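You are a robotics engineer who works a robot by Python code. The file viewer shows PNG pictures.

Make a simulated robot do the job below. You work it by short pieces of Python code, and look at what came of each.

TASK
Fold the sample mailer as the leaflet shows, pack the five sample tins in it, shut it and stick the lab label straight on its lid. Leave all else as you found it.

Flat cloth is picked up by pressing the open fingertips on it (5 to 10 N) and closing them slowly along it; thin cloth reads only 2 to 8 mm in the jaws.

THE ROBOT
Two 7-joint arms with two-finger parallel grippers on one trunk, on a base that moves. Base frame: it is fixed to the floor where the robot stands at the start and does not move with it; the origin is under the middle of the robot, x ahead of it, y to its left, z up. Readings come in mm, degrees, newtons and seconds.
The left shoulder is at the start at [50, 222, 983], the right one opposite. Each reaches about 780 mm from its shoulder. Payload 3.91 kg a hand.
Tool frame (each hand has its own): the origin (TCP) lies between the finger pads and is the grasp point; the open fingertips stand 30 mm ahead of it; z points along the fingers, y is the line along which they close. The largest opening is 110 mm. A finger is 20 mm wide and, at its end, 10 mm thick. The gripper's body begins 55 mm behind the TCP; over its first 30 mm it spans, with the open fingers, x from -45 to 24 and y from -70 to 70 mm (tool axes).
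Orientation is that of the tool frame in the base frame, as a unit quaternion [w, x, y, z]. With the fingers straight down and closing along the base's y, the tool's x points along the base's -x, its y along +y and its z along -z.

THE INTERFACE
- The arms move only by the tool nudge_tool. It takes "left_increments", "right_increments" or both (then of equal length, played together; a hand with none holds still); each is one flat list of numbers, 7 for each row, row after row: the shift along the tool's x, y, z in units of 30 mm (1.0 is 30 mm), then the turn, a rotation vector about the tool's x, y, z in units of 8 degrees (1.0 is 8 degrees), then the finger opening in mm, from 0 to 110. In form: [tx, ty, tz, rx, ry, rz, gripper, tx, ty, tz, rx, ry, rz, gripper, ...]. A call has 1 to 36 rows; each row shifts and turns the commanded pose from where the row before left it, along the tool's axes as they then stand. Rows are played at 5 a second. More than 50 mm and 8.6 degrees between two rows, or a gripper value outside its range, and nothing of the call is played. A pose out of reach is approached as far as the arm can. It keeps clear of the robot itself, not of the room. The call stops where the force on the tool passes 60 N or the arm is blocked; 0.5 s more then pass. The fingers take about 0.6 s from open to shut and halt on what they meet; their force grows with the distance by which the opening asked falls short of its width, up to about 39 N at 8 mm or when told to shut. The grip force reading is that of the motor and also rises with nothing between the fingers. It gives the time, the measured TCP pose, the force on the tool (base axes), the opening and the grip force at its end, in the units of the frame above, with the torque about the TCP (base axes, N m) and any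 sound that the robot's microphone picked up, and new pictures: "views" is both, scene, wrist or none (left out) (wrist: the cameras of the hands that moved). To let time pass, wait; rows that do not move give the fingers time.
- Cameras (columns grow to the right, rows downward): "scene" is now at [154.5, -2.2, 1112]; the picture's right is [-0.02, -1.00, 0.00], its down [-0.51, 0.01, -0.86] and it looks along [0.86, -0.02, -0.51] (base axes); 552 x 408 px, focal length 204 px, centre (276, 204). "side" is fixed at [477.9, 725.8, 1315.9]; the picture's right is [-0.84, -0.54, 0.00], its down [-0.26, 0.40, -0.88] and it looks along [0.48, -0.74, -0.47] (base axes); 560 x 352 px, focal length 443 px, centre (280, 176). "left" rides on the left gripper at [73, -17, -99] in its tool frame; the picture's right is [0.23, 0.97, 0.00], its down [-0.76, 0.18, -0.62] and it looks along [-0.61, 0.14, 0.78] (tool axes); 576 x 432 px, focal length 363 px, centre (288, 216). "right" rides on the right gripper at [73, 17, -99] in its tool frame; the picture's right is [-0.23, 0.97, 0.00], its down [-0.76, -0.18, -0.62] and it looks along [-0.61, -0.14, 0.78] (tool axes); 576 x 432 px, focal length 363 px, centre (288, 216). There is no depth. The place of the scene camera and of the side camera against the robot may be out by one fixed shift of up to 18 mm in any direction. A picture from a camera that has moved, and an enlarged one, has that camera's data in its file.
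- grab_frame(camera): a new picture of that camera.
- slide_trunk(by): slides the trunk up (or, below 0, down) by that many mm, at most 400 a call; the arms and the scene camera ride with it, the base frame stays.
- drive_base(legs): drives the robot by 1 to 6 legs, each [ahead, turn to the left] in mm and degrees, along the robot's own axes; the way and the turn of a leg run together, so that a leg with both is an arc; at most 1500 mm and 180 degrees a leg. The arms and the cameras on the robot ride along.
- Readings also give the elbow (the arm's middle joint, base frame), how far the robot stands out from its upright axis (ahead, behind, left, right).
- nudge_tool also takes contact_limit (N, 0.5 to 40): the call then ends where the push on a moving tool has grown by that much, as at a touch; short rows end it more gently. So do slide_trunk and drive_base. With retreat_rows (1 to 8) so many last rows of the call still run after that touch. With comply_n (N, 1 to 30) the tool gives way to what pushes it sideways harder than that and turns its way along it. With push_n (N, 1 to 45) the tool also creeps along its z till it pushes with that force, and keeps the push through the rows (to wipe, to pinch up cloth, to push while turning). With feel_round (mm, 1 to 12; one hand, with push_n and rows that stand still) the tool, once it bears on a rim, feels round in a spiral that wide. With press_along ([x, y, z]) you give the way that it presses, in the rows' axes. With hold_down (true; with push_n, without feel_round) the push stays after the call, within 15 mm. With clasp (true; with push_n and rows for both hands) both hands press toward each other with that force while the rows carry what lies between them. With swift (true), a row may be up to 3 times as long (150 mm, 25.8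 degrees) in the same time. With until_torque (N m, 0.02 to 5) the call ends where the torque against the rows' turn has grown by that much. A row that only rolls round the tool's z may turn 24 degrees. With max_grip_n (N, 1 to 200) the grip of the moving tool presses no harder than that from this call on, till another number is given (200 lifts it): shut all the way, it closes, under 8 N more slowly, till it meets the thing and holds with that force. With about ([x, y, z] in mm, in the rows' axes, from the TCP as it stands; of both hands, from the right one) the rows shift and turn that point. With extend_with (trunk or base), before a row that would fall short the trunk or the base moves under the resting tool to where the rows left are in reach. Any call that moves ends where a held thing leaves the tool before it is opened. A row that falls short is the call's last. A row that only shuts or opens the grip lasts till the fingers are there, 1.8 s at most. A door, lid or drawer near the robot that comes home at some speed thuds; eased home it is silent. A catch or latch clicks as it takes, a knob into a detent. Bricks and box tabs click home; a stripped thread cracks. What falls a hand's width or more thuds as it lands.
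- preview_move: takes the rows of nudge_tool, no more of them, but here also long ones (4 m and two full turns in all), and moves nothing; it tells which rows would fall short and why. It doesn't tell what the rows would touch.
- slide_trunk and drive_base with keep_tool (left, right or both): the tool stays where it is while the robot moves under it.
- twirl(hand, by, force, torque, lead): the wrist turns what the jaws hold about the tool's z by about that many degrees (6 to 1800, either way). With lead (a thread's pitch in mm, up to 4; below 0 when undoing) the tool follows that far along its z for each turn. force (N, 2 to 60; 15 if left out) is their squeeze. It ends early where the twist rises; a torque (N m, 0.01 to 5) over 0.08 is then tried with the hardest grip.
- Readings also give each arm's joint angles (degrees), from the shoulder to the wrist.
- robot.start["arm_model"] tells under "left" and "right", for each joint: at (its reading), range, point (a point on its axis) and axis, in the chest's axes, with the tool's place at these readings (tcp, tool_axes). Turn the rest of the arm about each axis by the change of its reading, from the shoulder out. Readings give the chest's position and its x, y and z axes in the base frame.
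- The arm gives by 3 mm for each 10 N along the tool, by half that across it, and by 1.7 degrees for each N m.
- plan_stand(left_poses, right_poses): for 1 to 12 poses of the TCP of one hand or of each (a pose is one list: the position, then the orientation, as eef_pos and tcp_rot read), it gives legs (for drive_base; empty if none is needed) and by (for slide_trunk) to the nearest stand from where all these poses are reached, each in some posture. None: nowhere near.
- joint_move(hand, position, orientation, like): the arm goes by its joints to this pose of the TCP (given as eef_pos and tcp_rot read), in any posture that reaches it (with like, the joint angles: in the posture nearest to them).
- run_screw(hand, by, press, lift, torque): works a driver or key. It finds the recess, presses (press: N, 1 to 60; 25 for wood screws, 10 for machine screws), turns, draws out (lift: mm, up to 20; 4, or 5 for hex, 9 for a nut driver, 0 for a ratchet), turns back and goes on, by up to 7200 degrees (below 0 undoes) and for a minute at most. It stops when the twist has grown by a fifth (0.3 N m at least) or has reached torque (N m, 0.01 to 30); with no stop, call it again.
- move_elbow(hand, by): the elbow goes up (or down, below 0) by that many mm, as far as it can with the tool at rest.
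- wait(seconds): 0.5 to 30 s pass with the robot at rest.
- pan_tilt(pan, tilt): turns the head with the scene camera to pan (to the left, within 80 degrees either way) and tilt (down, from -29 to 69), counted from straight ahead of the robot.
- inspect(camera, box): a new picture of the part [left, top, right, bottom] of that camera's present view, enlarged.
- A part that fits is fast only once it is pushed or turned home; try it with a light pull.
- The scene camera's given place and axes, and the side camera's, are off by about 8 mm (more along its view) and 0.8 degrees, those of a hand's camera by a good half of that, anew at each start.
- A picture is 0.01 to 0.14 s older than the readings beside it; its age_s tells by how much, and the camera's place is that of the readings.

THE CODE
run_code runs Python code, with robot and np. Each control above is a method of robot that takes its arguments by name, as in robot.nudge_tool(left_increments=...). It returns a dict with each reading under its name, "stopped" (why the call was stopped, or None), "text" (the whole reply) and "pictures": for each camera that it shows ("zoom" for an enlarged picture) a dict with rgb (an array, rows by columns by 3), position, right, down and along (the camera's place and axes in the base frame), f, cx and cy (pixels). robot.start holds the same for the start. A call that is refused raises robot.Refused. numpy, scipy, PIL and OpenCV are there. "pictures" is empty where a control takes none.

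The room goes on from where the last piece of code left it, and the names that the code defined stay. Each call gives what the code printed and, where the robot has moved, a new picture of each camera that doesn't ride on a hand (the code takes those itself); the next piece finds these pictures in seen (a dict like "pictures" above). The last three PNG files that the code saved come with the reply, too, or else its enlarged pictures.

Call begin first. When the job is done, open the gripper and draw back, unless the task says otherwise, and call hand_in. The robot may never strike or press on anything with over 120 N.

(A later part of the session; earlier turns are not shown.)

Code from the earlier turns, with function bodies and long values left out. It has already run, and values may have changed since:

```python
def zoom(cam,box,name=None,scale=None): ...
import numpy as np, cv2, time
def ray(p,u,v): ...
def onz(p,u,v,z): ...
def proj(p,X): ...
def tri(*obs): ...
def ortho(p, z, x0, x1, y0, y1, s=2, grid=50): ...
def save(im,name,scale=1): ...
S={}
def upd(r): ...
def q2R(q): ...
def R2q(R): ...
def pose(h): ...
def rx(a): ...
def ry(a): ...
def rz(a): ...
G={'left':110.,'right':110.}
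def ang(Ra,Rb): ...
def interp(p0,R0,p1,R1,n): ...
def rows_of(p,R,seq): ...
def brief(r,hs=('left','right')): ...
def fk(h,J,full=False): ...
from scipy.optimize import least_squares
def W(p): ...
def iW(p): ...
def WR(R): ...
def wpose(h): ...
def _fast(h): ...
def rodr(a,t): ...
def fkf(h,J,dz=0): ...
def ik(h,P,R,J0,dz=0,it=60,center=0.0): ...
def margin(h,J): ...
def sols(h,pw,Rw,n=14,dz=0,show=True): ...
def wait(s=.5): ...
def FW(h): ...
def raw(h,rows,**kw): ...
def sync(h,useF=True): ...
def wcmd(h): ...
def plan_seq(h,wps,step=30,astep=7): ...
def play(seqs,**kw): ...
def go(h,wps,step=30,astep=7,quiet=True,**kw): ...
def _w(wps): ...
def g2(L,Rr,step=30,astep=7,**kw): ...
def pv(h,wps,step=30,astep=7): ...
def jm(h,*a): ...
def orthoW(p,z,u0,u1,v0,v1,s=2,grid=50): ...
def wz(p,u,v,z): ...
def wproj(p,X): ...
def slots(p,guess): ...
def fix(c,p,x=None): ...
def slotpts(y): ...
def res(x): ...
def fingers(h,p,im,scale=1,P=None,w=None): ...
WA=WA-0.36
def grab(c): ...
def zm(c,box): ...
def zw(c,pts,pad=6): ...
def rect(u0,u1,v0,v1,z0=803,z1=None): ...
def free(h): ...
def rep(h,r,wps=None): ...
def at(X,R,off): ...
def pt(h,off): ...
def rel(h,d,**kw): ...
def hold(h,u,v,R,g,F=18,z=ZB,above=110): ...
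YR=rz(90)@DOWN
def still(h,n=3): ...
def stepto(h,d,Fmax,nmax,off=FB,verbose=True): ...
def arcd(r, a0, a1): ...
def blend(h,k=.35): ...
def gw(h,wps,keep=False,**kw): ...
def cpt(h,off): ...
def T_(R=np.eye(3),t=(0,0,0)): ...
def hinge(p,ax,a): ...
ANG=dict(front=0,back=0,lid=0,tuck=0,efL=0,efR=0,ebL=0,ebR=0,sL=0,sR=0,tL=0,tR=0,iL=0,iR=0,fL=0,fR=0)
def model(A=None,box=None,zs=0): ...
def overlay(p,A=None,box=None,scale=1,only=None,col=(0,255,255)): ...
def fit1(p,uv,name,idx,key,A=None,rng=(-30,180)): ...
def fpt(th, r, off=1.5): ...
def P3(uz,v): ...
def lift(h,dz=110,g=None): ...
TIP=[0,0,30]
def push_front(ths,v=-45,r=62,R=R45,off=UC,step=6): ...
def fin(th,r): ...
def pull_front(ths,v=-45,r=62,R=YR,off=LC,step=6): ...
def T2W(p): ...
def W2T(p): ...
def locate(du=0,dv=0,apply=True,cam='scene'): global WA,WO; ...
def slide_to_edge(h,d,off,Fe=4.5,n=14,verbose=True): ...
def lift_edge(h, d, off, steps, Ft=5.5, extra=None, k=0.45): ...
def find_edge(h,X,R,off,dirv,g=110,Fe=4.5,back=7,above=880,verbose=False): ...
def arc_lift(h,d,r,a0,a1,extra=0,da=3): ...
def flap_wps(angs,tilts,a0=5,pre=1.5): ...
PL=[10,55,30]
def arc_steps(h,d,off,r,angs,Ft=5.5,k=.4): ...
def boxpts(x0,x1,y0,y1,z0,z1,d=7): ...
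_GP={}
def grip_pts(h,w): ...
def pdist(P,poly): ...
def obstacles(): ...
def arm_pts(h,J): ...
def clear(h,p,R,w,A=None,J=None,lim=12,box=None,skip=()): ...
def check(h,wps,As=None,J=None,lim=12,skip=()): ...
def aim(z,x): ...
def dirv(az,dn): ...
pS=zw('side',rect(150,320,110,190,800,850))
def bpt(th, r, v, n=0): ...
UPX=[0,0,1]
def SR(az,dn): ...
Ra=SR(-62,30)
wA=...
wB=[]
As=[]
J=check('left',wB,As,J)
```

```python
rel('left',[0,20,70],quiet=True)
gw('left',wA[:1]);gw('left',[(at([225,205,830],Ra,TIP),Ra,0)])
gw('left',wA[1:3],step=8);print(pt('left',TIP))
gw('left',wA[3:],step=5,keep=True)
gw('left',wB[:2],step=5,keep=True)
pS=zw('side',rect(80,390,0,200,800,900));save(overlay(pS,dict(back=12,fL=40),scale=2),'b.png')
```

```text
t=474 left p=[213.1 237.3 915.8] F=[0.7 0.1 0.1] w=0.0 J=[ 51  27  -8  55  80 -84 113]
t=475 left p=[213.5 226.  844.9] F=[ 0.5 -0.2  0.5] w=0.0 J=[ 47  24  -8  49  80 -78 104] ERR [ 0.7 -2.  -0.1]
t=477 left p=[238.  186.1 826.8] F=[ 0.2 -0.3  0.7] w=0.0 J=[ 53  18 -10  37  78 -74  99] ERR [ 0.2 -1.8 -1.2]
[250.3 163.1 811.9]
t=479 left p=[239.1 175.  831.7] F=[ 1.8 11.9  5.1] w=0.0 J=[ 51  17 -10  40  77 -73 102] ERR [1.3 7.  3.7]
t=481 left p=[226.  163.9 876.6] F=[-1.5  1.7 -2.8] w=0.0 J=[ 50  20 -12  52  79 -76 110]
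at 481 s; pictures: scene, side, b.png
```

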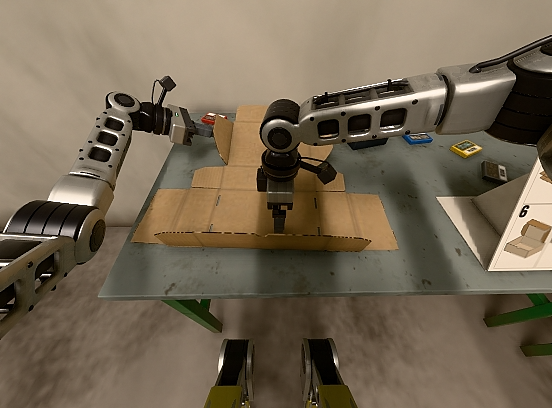

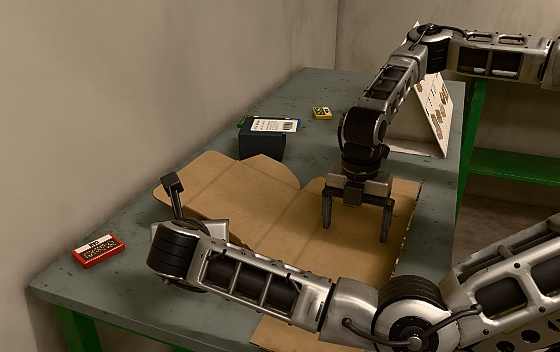

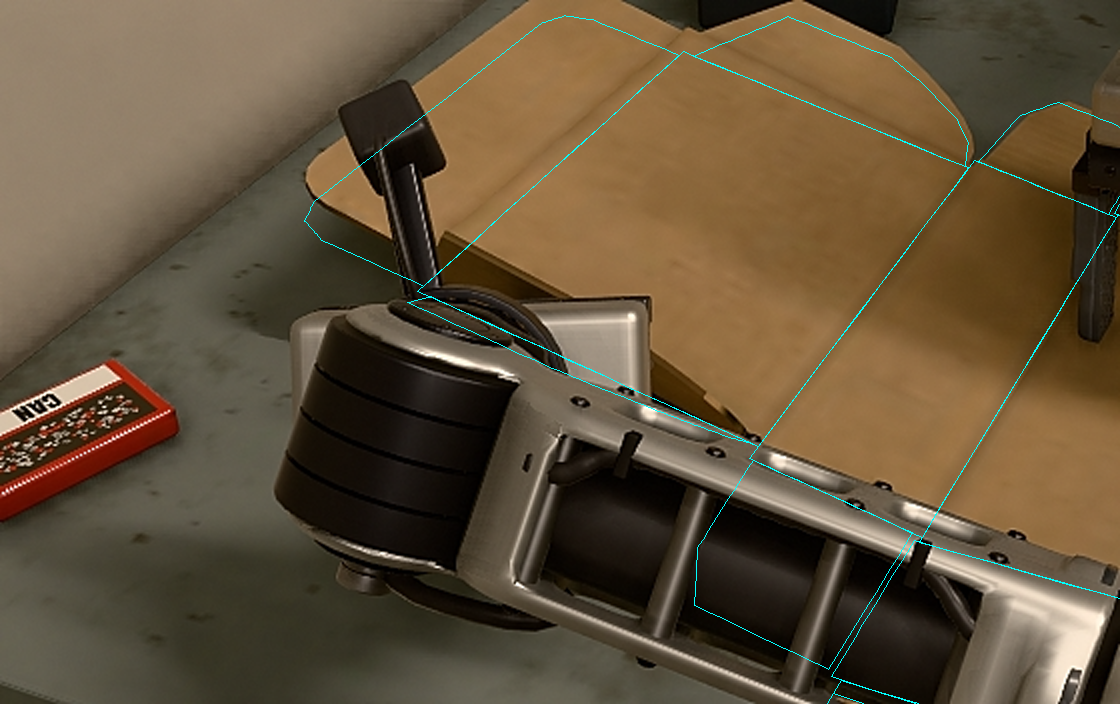

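```python
p0,R0=wcmd('left');X0=cpt('left',TIP);H=np.array([81,0,801.5])
for d in(6,12,18,24,30):
    X=H+ry(-d)@(X0-H);R=ry(-d*.5)@R0
    gw('left',[(at(X,R,TIP),R)],keep=True,step=5,quiet=True);F=still('left');print(d,pt('left',TIP),F)
    if np.linalg.norm(F)<1 or np.linalg.norm(F)>10:break
pS=zw('side',rect(80,390,0,200,800,1000));save(overlay(pS,dict(back=44,fL=65),scale=2),'b.png')
```

```text
6 [231.8 138.3 877.3] [ 0.4  1.3 -0.6]
12 [221.4 140.1 894.5] [-0.5  0.5 -1.9]
18 [212.2 137.9 908.6] [ 0.7  0.6 -2.6]
24 [197.6 138.7 920.2] [ 0.7  0.7 -1.4]
30 [186.6 140.1 933. ] [ 1.5  1.3 -2.1]
at 491 s; pictures: scene, side, b.png
```

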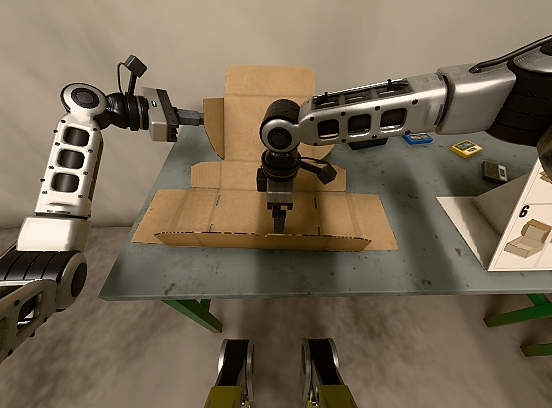

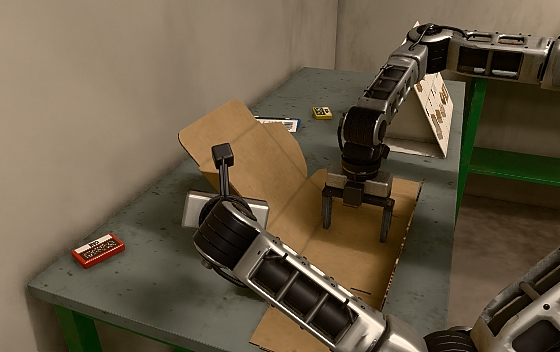

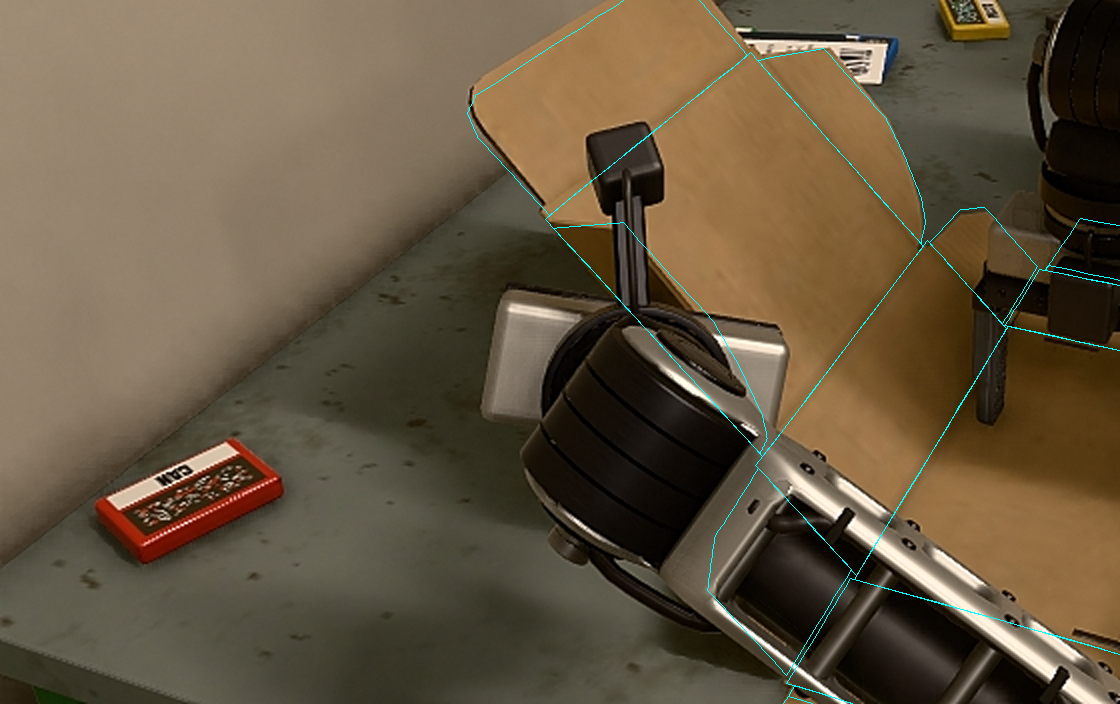

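```python
Rk=wcmd('left')[1]
for d in(37,44,51,58):
    X=H+ry(-d)@(X0-H);R=rz(-(d-30)*.6)@Rk
    gw('left',[(at(X,R,TIP),R)],keep=True,step=5,quiet=True);F=still('left');print(d,pt('left',TIP),F)
    if np.linalg.norm(F)>10:break
wait(1)
gw('left',[(at(H+ry(-d)@(X0-H)+[0,(58-d)*.3,0],R,TIP),R) for d in(51,44,37,30,23)],keep=True,step=7)
rel('left',[0,50,0],step=10)
pS=zw('side',rect(80,390,0,200,800,1000));save(overlay(pS,dict(back=40,fL=45),scale=2),'b.png')
```

```text
37 [167.8 140.4 943.6] [ 2.   0.9 -2.1]
44 [151.2 140.1 955.6] [ 0.6  0.1 -1.5]
51 [131.7 141.7 960.6] [ 0.2  0.6 -1.1]
58 [110.9 140.2 966.2] [ 1.1  1.4 -0.7]
t=503 left p=[192.3 178.6 930.3] F=[-0.4  1.1 -0.6] w=0.0 J=[ 51  23  -9  54  90 -88  92] ERR [-1.7  1.  -1. ]
t=504 left p=[193.3 227.8 928.7] F=[0.3 0.5 0.7] w=0.0 J=[ 55  26  -8  44  91 -93  86] ERR [-0.7  0.2 -2.6]
at 504 s; pictures: scene, side, b.png
```

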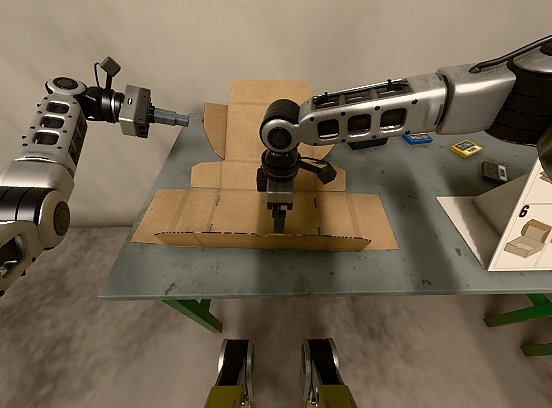

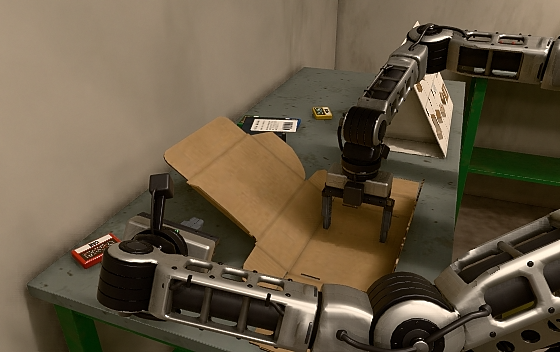

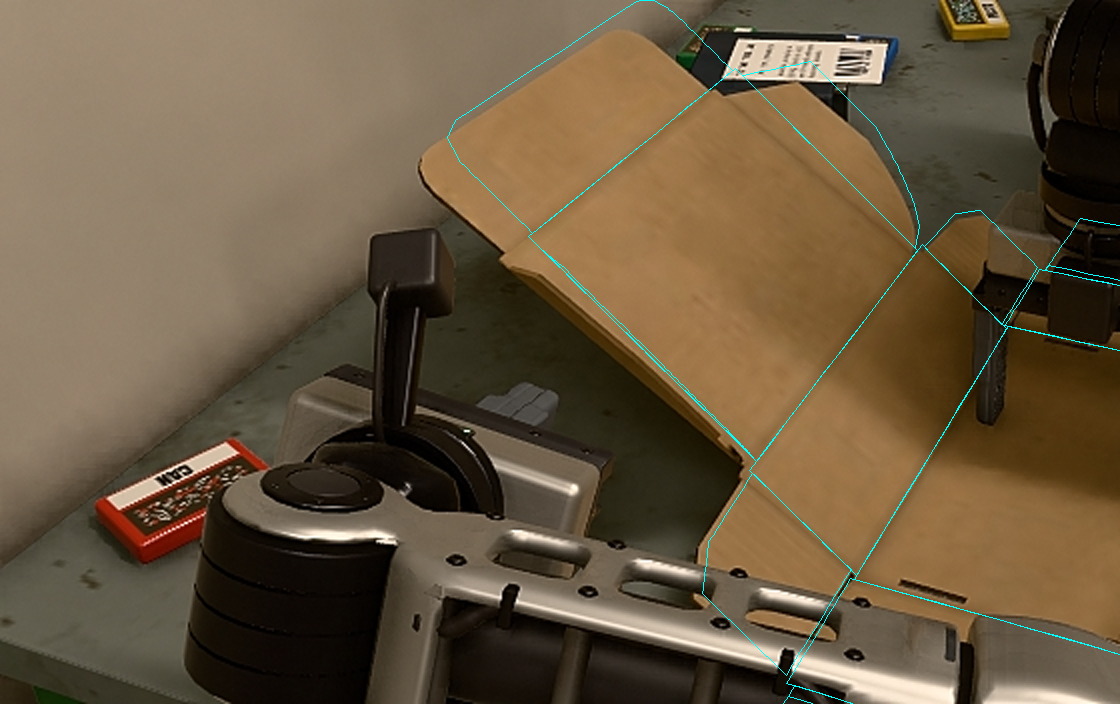

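```python
ANG.update(back=36,fL=42)
lift('right',20);rel('right',[-15,0,100],quiet=True)
r=upd(robot.slide_trunk(by=80,keep_tool='both'));sync('left',False);sync('right',False);rep('left',r);rep('right',r)
check('right',[([0,-258,940],YR,100),([0,-258,833],YR,100)],[dict(back=128)]*2,lim=25)
wB=[];As=[]
for th,r_,v,n,az,dn in[(36,140,190,32,-72,18),(36,140,92,32,-72,18),(45,135,92,12,-76,14),(60,130,92,12,-86,10),(80,125,92,12,-96,6),(100,122,92,12,-104,4),(128,120,92,12,-108,4)]:
    R=SR(az,dn);wB.append((at(bpt(th,r_,v,n),R,TIP),R,0));As.append(dict(back=th))
J=check('left',wB,As)
```

```text
t=509 left p=[193.  228.3 928.1] F=[-0.4  0.2 -0.4] w=0.0 J=[ 55  24  -9  28  90 -90  70]
t=509 right p=[ -8.4 -26.9 937. ] F=[0.1 0.2 0.1] w=99.6 J=[  94   14 -104   98   92  -76   -5]
0 [   0 -258  940] J [ 87  56 -97 114  85 -83 -31]  []
1 [   0 -258  833] J [ 67  53 -92 107  71 -75 -32]  ['fing-table 3', 'fing-iR 0', 'wrist-fR 6']
0 [204. 217. 867.] J [ 47  21  -5  31  91 -86  81] IKERR 26 1 []
1 [204. 119. 867.] J [ 48  13  -9  31  89 -77  83]  ['fing-lid 1', 'fing-fL 1', 'body-ebL -1', 'body-fL -0']
2 [178. 120. 896.] J [ 42  16 -11  45  96 -80  88]  ['fing-lid -1', 'fing-fL -1', 'body-fL -0']
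3 [154. 121. 913.] J [ 45  18 -16  40 104 -90  84]  ['fing-lid -1', 'fing-fL -1', 'body-fL 4']
4 [118. 122. 926.] J [ 45  21 -22  42 113 -98  83]  ['fing-lid -0', 'fing-fL -1']
5 [ 79. 121. 926.] J [  42   24  -28   48  121 -102   82]  ['fing-lid 0', 'fing-fL 4']
6 [ 26. 120. 906.] J [  34   30  -31   61  125 -100   82]  ['fing-lid -1', 'fing-fL 4', 'body-ebL 8']
at 509 s; pictures: scene, side
```

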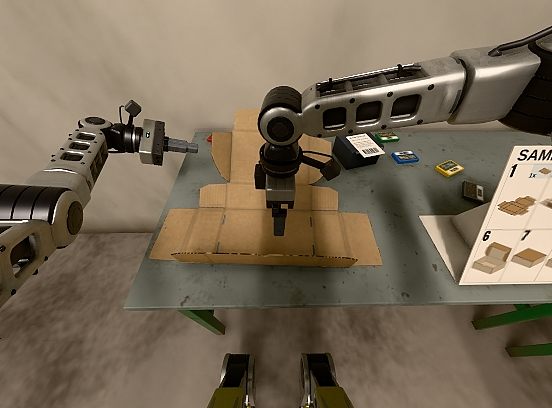

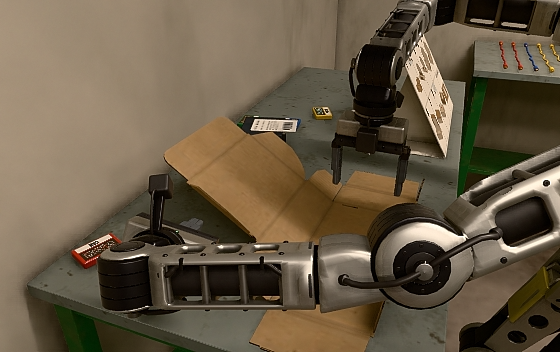

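```python
hold('right',0,-262,YR,100,F=28,above=110)
def back_wp(d,dv=0):
    X=H+ry(-d)@(X0-H)+[0,dv,0];az=np.interp(d,[20,58,115],[-70,-88,-100]);R=SR(az,np.interp(d,[20,58,115],[16,10,6]))
    return (at(X,R,TIP),R,0)
print(X0)
check('left',[back_wp(d) for d in(23,40,58,80,100,114)],[dict(back=d+14,fL=65) for d in(23,40,58,80,100,114)])
gw('left',[back_wp(23,25),back_wp(23,10)],step=8)
gw('left',[back_wp(d,dv) for d,dv in((30,7),(37,4),(44,2),(51,0),(58,0),(65,0),(72,0),(79,0),(86,0))],step=6,keep=True)
pS=zw('side',rect(0,200,-200,200,800,1100));save(overlay(pS,dict(back=100,fL=62),scale=2),'b.png')
```

```text
t=514 right p=[  -1.3 -261.6  832.5] F=[-6.2 -5.  28.5] w=99.6 J=[  84   51 -114  106   78  -64  -30]
[238.3 140.  864.2]
0 [192. 167. 929.] J [ 44  21  -9  47  95 -80  94]  ['fing-fL 1']
1 [156. 169. 957.] J [ 42  26 -13  55 105 -86  96]  ['fing-fL 3']
2 [110. 170. 973.] J [ 38  31 -17  63 115 -91  97]  ['fing-fL 5']
3 [ 48. 170. 972.] J [ 28  37 -16  77 122 -90  98]  ['fing-fL 7']
4 [ -5. 170. 949.] J [ 18  40 -15  84 125 -91  94]  ['fing-fL 9']
5 [-35. 169. 923.] J [ 13  41 -16  85 127 -92  89]  ['fing-fL 8']
t=517 left p=[193.  176.1 932. ] F=[-0.5  1.5 -0.1] w=0.0 J=[ 45  20  -5  45  92 -83  93] ERR [ 0.9 -1.3  3.3]
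t=524 left p=[ 31.  168.7 966.7] F=[ 0.3  0.5 -0.1] w=0.0 J=[  23   25    1   80  108 -102  103]
at 524 s; pictures: scene, side, b.png
```

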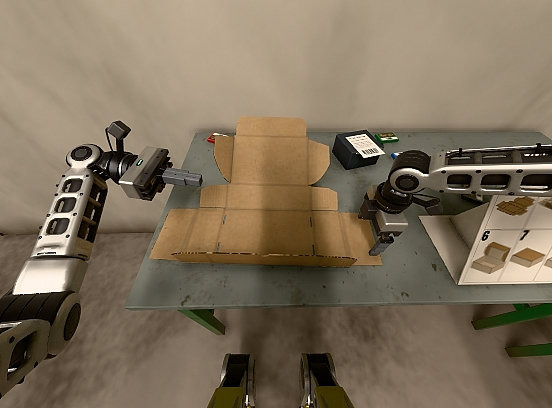

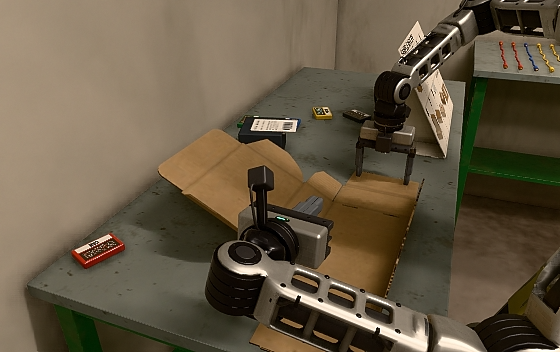

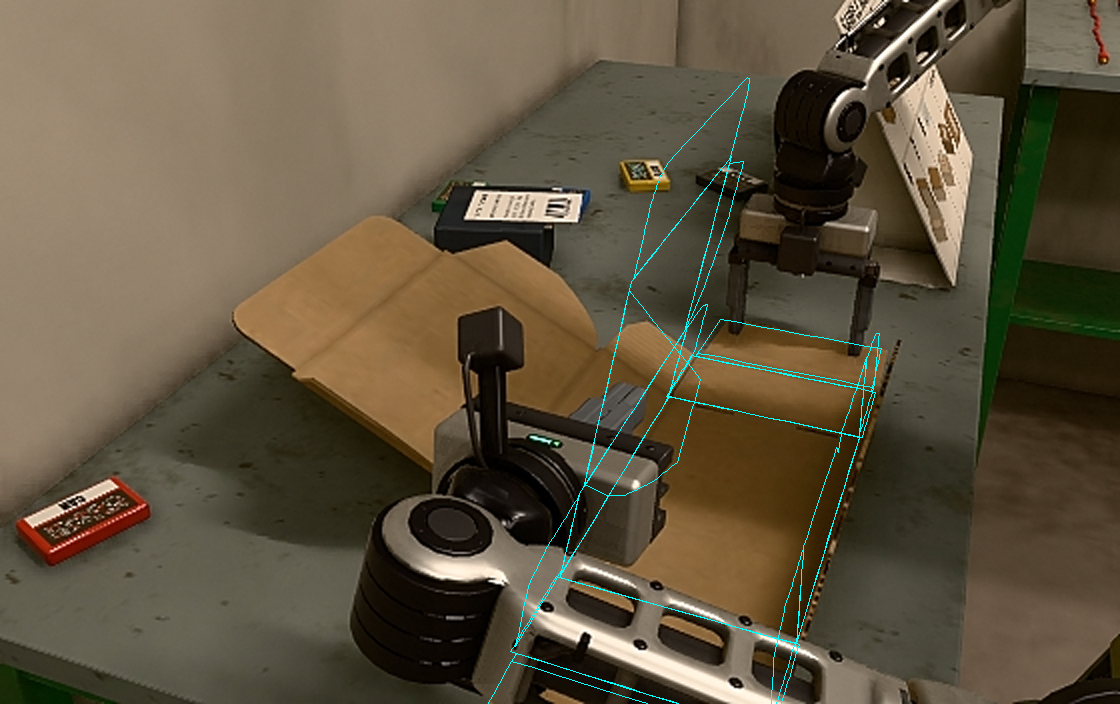

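```python
gw('left',[([20,260,1060],SR(-85,40),0)])
pS=zw('side',rect(-110,-40,-210,210,800,880));print(S['t'])
pC=zw('scene',rect(-110,330,-210,210,800,880))
save(overlay(pS,dict(back=31,front=82),scale=2),'a.png');save(overlay(pC,dict(back=31,front=82),scale=2),'b.png')
locate(apply=False)
```

```text
t=526 left p=[  22.2  260.  1061. ] F=[0.2 0.9 0.1] w=0.0 J=[  35   54   -8   94  108 -100  122] ERR [ 2.2 -0.   1. ]
525.9
{'BL': ([41.7, 121.2], 34.0), 'BR': ([38.4, -118.2], 34.0)}
box at [-3.2  2.1  0. ] -0.78 deg
at 526 s; pictures: scene, side, a.png, b.png
```

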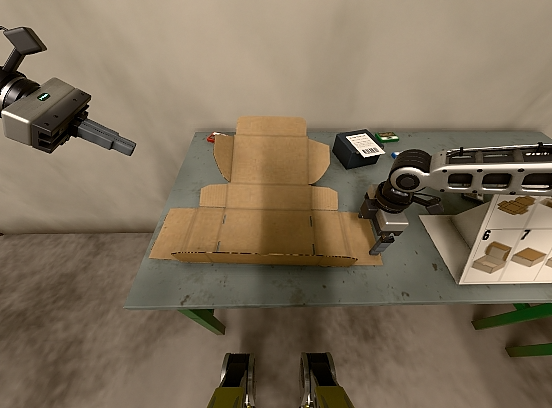

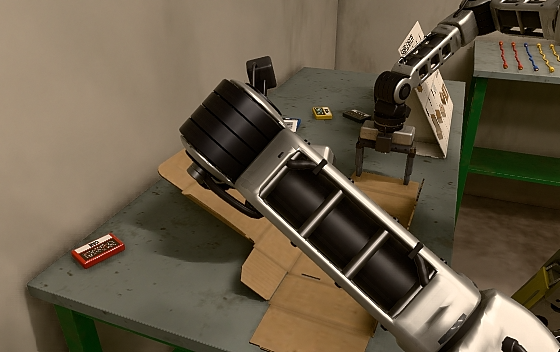

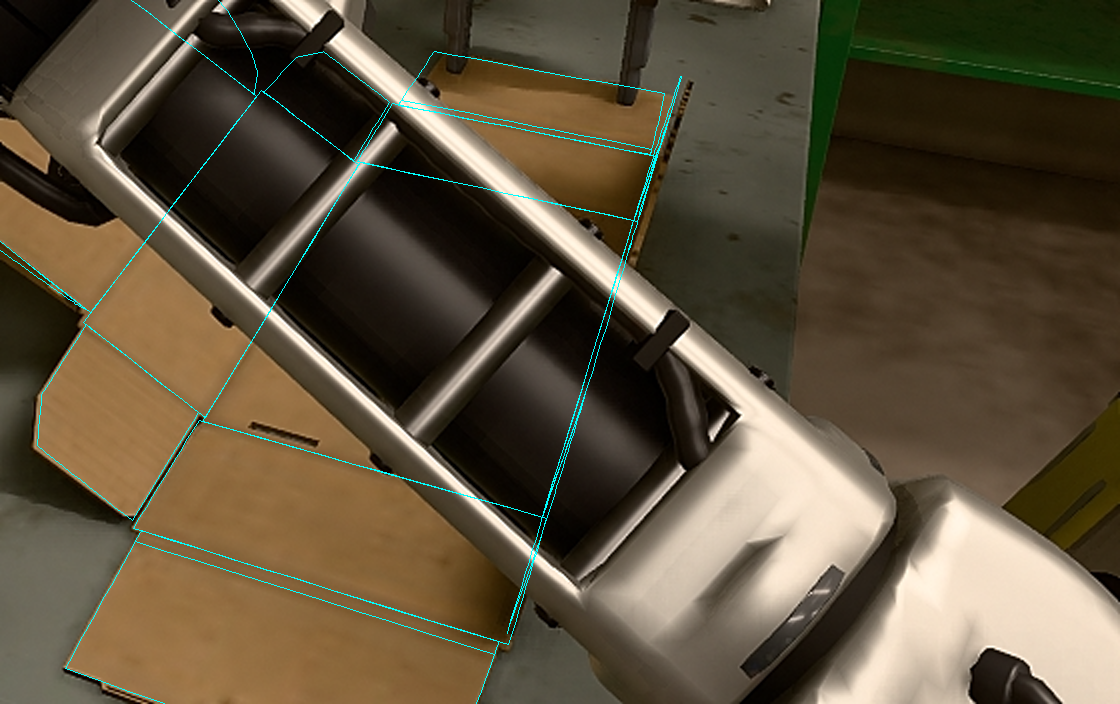

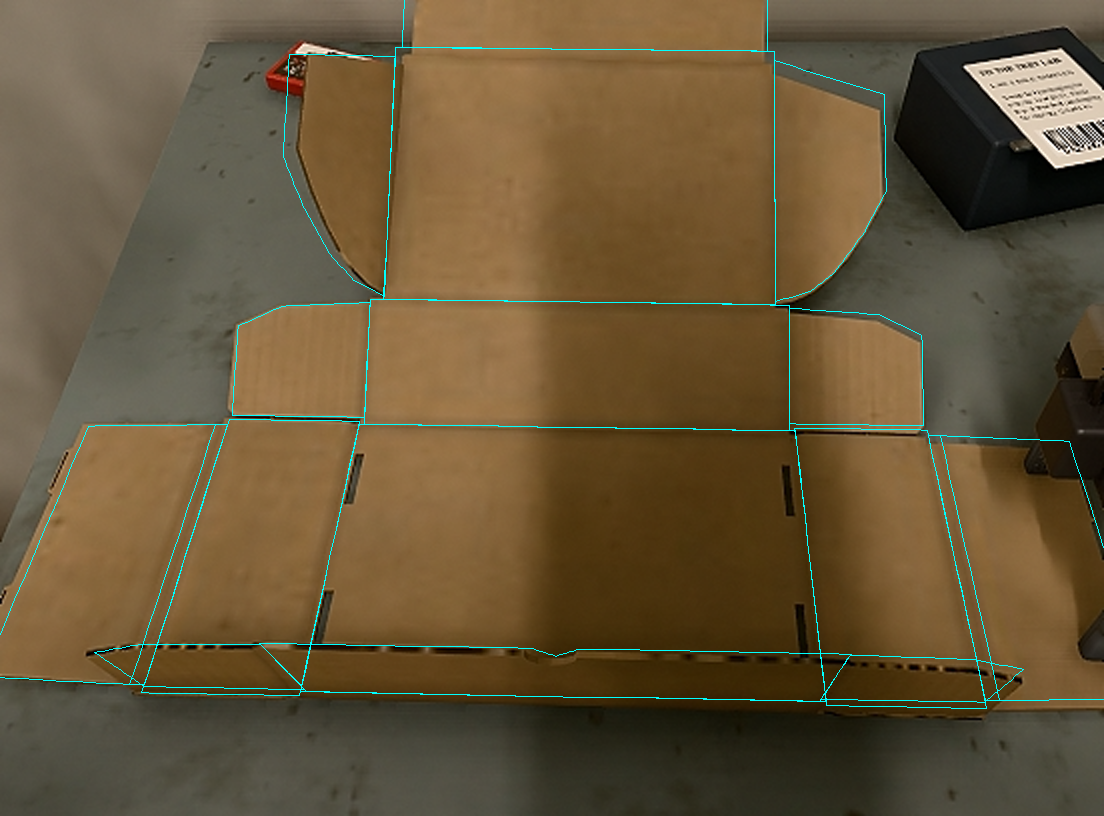

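```python
WO=W([-3.2,2.1,0]);WA-=.78
ANG.update(front=83,back=31,lid=-1,fL=48)
def flapT(A,s=1):
    a=dict(ANG);a.update(A)
    return T_(t=[0,0,801.5])@hinge([81,0,0],[0,-1,0],a['back'])@hinge([155,0,0],[0,-1,0],a['lid'])@hinge([0,s*115,0],[s,0,0],a['fL' if s>0 else 'fR'])
def flap_pose(A,a=250,depth=18,g=8,psi=0):
    T=flapT(A);Rf=aim(rz(psi)@[0,-1,0],[1,0,0])
    R=T[:3,:3]@Rf;X=T[:3,:3]@[a,115+depth,0]+T[:3,3]
    return (at(X,R,TIP),R,g)
path=[(31,48),(45,42),(60,32),(75,22),(90,12),(105,8),(120,8),(135,8)]
As=[dict(back=b,lid=0,fL=f) for b,f in path]
wB=[flap_pose(As[0],depth=90,g=44)]+[flap_pose(A) for A in As]
J=check('left',wB,[As[0]]+As)
print(wB[0][1])
```

```text
0 [180. 195. 965.] J [ 42  12   9  73  52 -96 168]  []
1 [207. 147. 919.] J [ 44   0  17  63  36 -91 158]  ['fing-fL 2']
2 [178. 151. 944.] J [ 35   2  17  78  50 -90 152]  ['fing-fL 2']
3 [143. 156. 961.] J [ 26  13   8  82  78 -81 141]  ['fing-fL 2']
4 [107. 160. 969.] J [ 21  22   2  83 101 -77 121]  ['fing-fL 2']
5 [ 71. 162. 970.] J [ 20  26  -1  81 114 -83 101]  ['fing-fL 2']
6 [ 31. 163. 963.] J [ 14  28   0  85 119 -86  84]  ['fing-fL 2']
7 [ -9. 163. 945.] J [  5  27   3  90 121 -87  66]  ['fing-fL 2']
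8 [-43. 163. 916.] J [ -1  27   3  90 123 -89  45]  ['fing-fL 2', 'body-efL 6']
[[ 0.9 -0.3  0.4]
 [ 0.  -0.7 -0.7]
 [ 0.5  0.6 -0.6]]
at 526 s; pictures: none, as the robot has not moved
```

```python
w0=flap_pose(As[0],a=258,depth=85,g=44)
pv('left',[(w0[0]+[-30,30,50],w0[1],44),w0])
gw('left',[(w0[0]+[-30,30,50],w0[1],44),w0],step=20,astep=6);wait(.5)
pL=grab('left');im=overlay(pL,scale=2);fingers('left',pL,im,2);save(im,'a.png')
```

```text
every row is in reach
t=530 left p=[188.7 191.6 966.7] F=[ 0.1  0.3 -0.3] w=43.8 J=[ 44  10  10  70  50 -96 166]
at 530 s; pictures: scene, side, a.png
```

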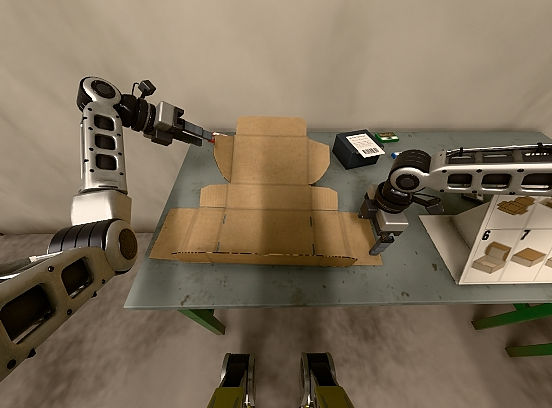

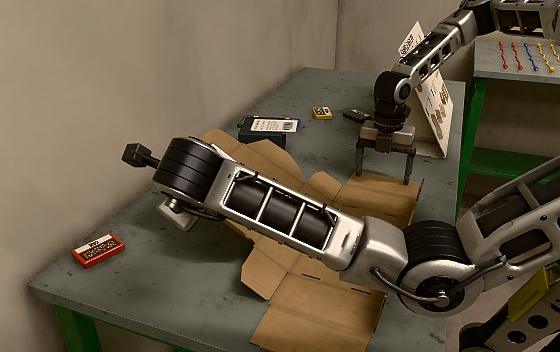

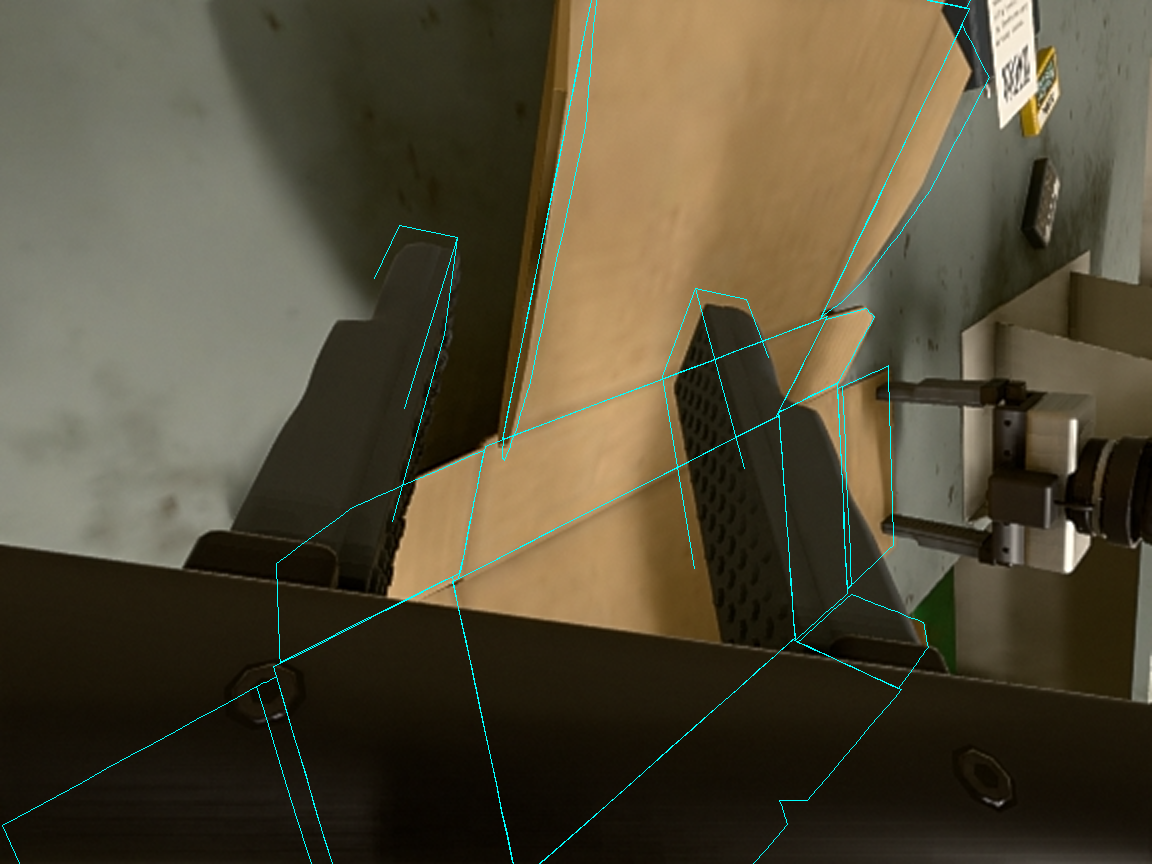

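```python
def fl(b,f,lid=0,**k): return flap_pose(dict(back=b,lid=lid,fL=f),a=258,**k)
gw('left',[fl(30,47,depth=22,g=44)],step=8,keep=True)
gw('left',[fl(30,47,depth=22,g=9)]*4,keep=True)
for seg in([(38,45),(45,42),(52,37),(60,32)],[(68,27),(75,22),(82,17),(90,12)],[(97,10),(105,8)]):
    gw('left',[fl(b,f,depth=22,g=9) for b,f in seg],step=8,astep=4,keep=True)
    if np.linalg.norm(FW('left'))>12: break
pS=zw('side',rect(0,200,-200,200,800,1100));save(overlay(pS,dict(back=103,fL=8),scale=2),'b.png')
```

```text
t=532 left p=[216.4 149.9 923. ] F=[ 0.5 -0.9  0.4] w=43.8 J=[ 46   6   8  58  47 -87 161]
t=533 left p=[215.9 149.8 923.3] F=[0.6 0.5 0.4] w=9.8 J=[ 46   6   8  58  47 -87 162]
t=537 left p=[147.6 158.4 969.4] F=[ 0.7  0.7 -0.3] w=9.8 J=[ 30   5  19  82  68 -90 139] ERR [ 1.9 -0.7  0.8]
t=540 left p=[ 71.2 167.5 978.9] F=[2.  4.7 2. ] w=10.7 J=[  23   10   20   81   94 -100  106]
t=541 left p=[ 28.2 168.9 971.5] F=[1.3 4.9 3.7] w=10.1 J=[  15   14   17   87  104 -100   91] ERR [0.  2.4 0.9]
at 541 s; pictures: scene, side, b.png
```

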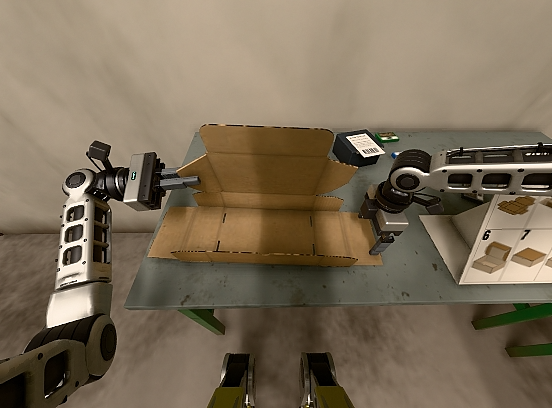

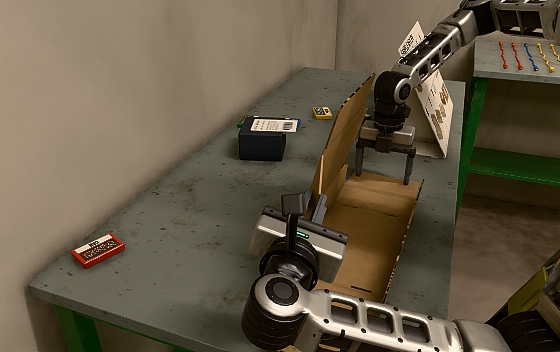

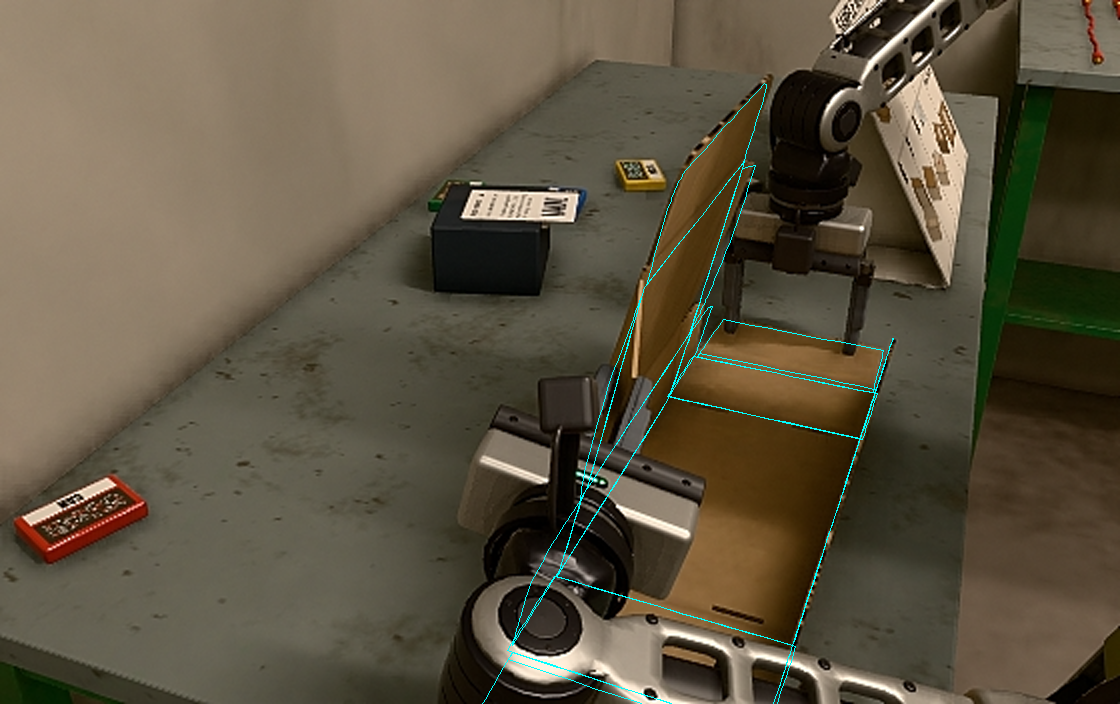

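```python
for seg in([(112,7),(120,6)],[(128,5),(137,4)]):
    gw('left',[fl(b,f,depth=24,g=9) for b,f in seg],step=8,astep=4,keep=True)
    if np.linalg.norm(FW('left'))>14: break
wait(4);print(FW('left'),FW('right'))
pS=zw('side',rect(-150,200,-200,200,800,1100));save(overlay(pS,dict(back=135,fL=12),scale=2),'a.png')
gw('left',[fl(b,f,depth=24,g=9) for b,f in[(128,4),(120,4),(112,4),(104,4),(97,4)]],step=8,astep=4,keep=True)
gw('left',[fl(97,4,depth=24,g=60)]*4,keep=True)
wait(10)
pS=zw('side',rect(-100,200,-200,200,800,1100));save(overlay(pS,dict(back=92,fL=12),scale=2),'b.png')
```

```text
t=543 left p=[-10.9 169.1 953.4] F=[0.9 4.2 2.6] w=10.0 J=[  7  18  14  90 111 -98  73] ERR [1.5 0.4 1.4]
t=544 left p=[-50.1 170.4 920.6] F=[-0.1  5.5  2.6] w=10.2 J=[   1   19   14   91  113 -101   50] ERR [0.9 1.5 1.1]
[0.2 5.4 2.7] [-3.5 -4.8 28.6]
t=552 left p=[ 56.7 168.2 976.3] F=[-0.1 -0.8 -0.8] w=9.5 J=[ 23  24   2  77 114 -94  95]
t=554 left p=[ 56.6 168.4 976.2] F=[ 0.3  0.2 -0.2] w=60.2 J=[ 23  24   2  77 114 -94  95]
at 564 s; pictures: scene, side, a.png, b.png
```

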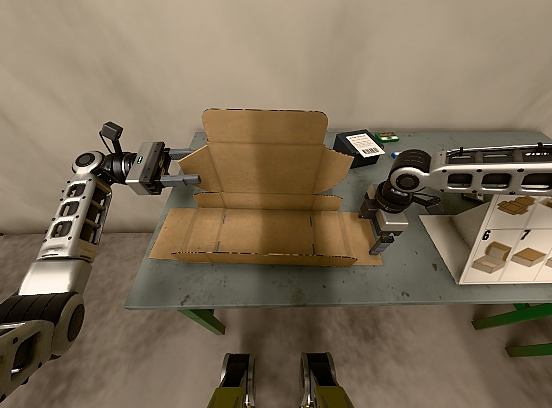

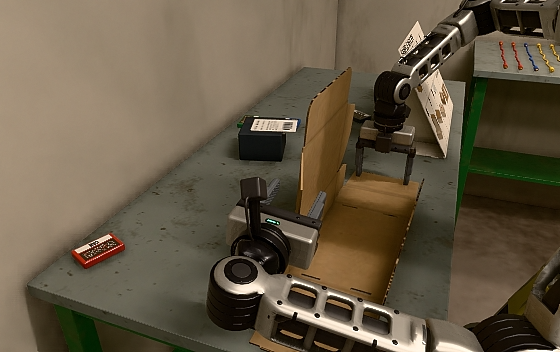

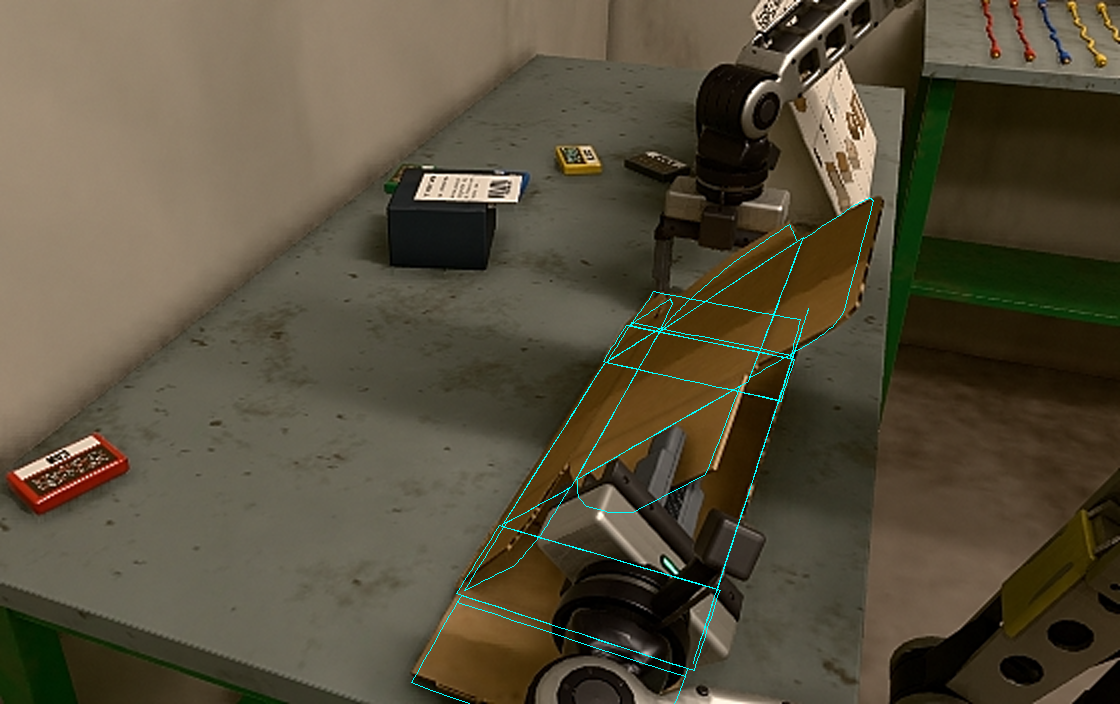

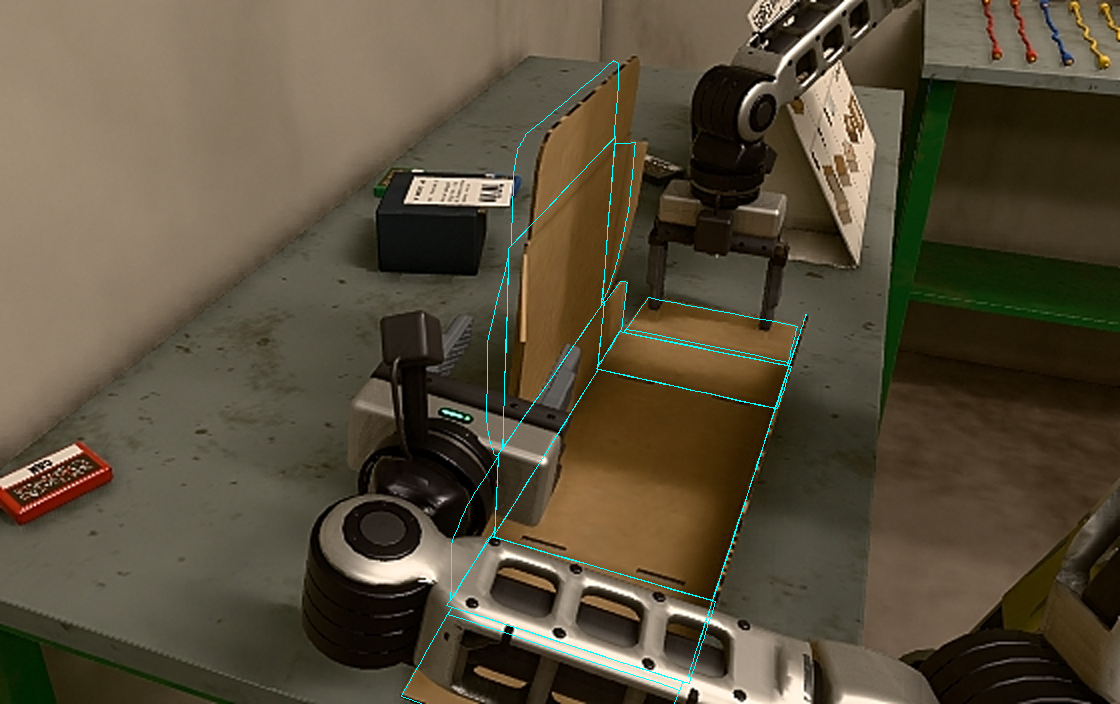

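```python
def TW(h): return np.array(S[h+'_wrist_torque'])@rz(WA)
def fitA(obs,keys,x0,box=False):
    # obs: (picture, panel, vertex index, (u,v))
    def f(x):
        A=dict(zip(keys,x));M=model(A,list(x[len(keys):]) if box else None)
        return np.concatenate([wproj(p,M[n][i])-np.array(uv) for p,n,i,uv in obs])
    s=least_squares(f,list(x0)+([0,0,0] if box else []));print(dict(zip(keys,np.round(s.x,1))),s.x[len(keys):],np.round(s.fun,1));return s.x
ANG.update(back=91.5,lid=4,fL=18)
gw('left',[fl(91.5,16,lid=4,depth=26,g=60)],step=5,astep=3,keep=True)
pL=grab('left');im=overlay(pL,scale=2);fingers('left',pL,im,2);save(im,'a.png')
gw('left',[fl(91.5,16,lid=4,depth=26,g=0)]*6,keep=True,max_grip_n=20);print(S['left_grip_force'],TW('left').round(2).tolist())
for b,f,l in[(92,8,0),(94,0,-7),(96,0,-14),(98,0,-21),(100,0,-28)]:
    gw('left',[fl(b,f,lid=l,depth=26,g=0)],step=4,astep=3,keep=True,quiet=True);F=still('left');print(b,l,F,TW('left').round(2).tolist())
    if np.linalg.norm(F)>15 or abs(TW('left')[1])>.6: break
pS=zw('side',rect(0,200,-200,200,800,1100));save(overlay(pS,dict(back=b,lid=l,fL=f),scale=2),'b.png')
```

```text
t=565 left p=[ 53.1 168.1 976.3] F=[0.3 0.2 0.5] w=60.2 J=[ 14  23   7  88 111 -83  99]
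t=569 left p=[ 53.2 167.3 977.3] F=[-0.6  1.1  0.5] w=2.5 J=[ 14  23   7  88 111 -83  99]
20.3 [0.02, 0.12, 0.03]
92 0 [-0.2  1.8  1.5] [-0.16, -0.07, 0.05]
94 -7 [ 1.3 -0.8 -1.8] [0.03, -0.21, 0.08]
96 -14 [ 1.3 -0.7 -1.1] [-0.23, -0.36, 0.2]
98 -21 [3.  2.8 0.6] [-0.18, -0.42, 0.19]
100 -28 [3.4 1.1 4.6] [-0.13, -0.43, 0.2]
at 577 s; pictures: scene, side, a.png, b.png
```

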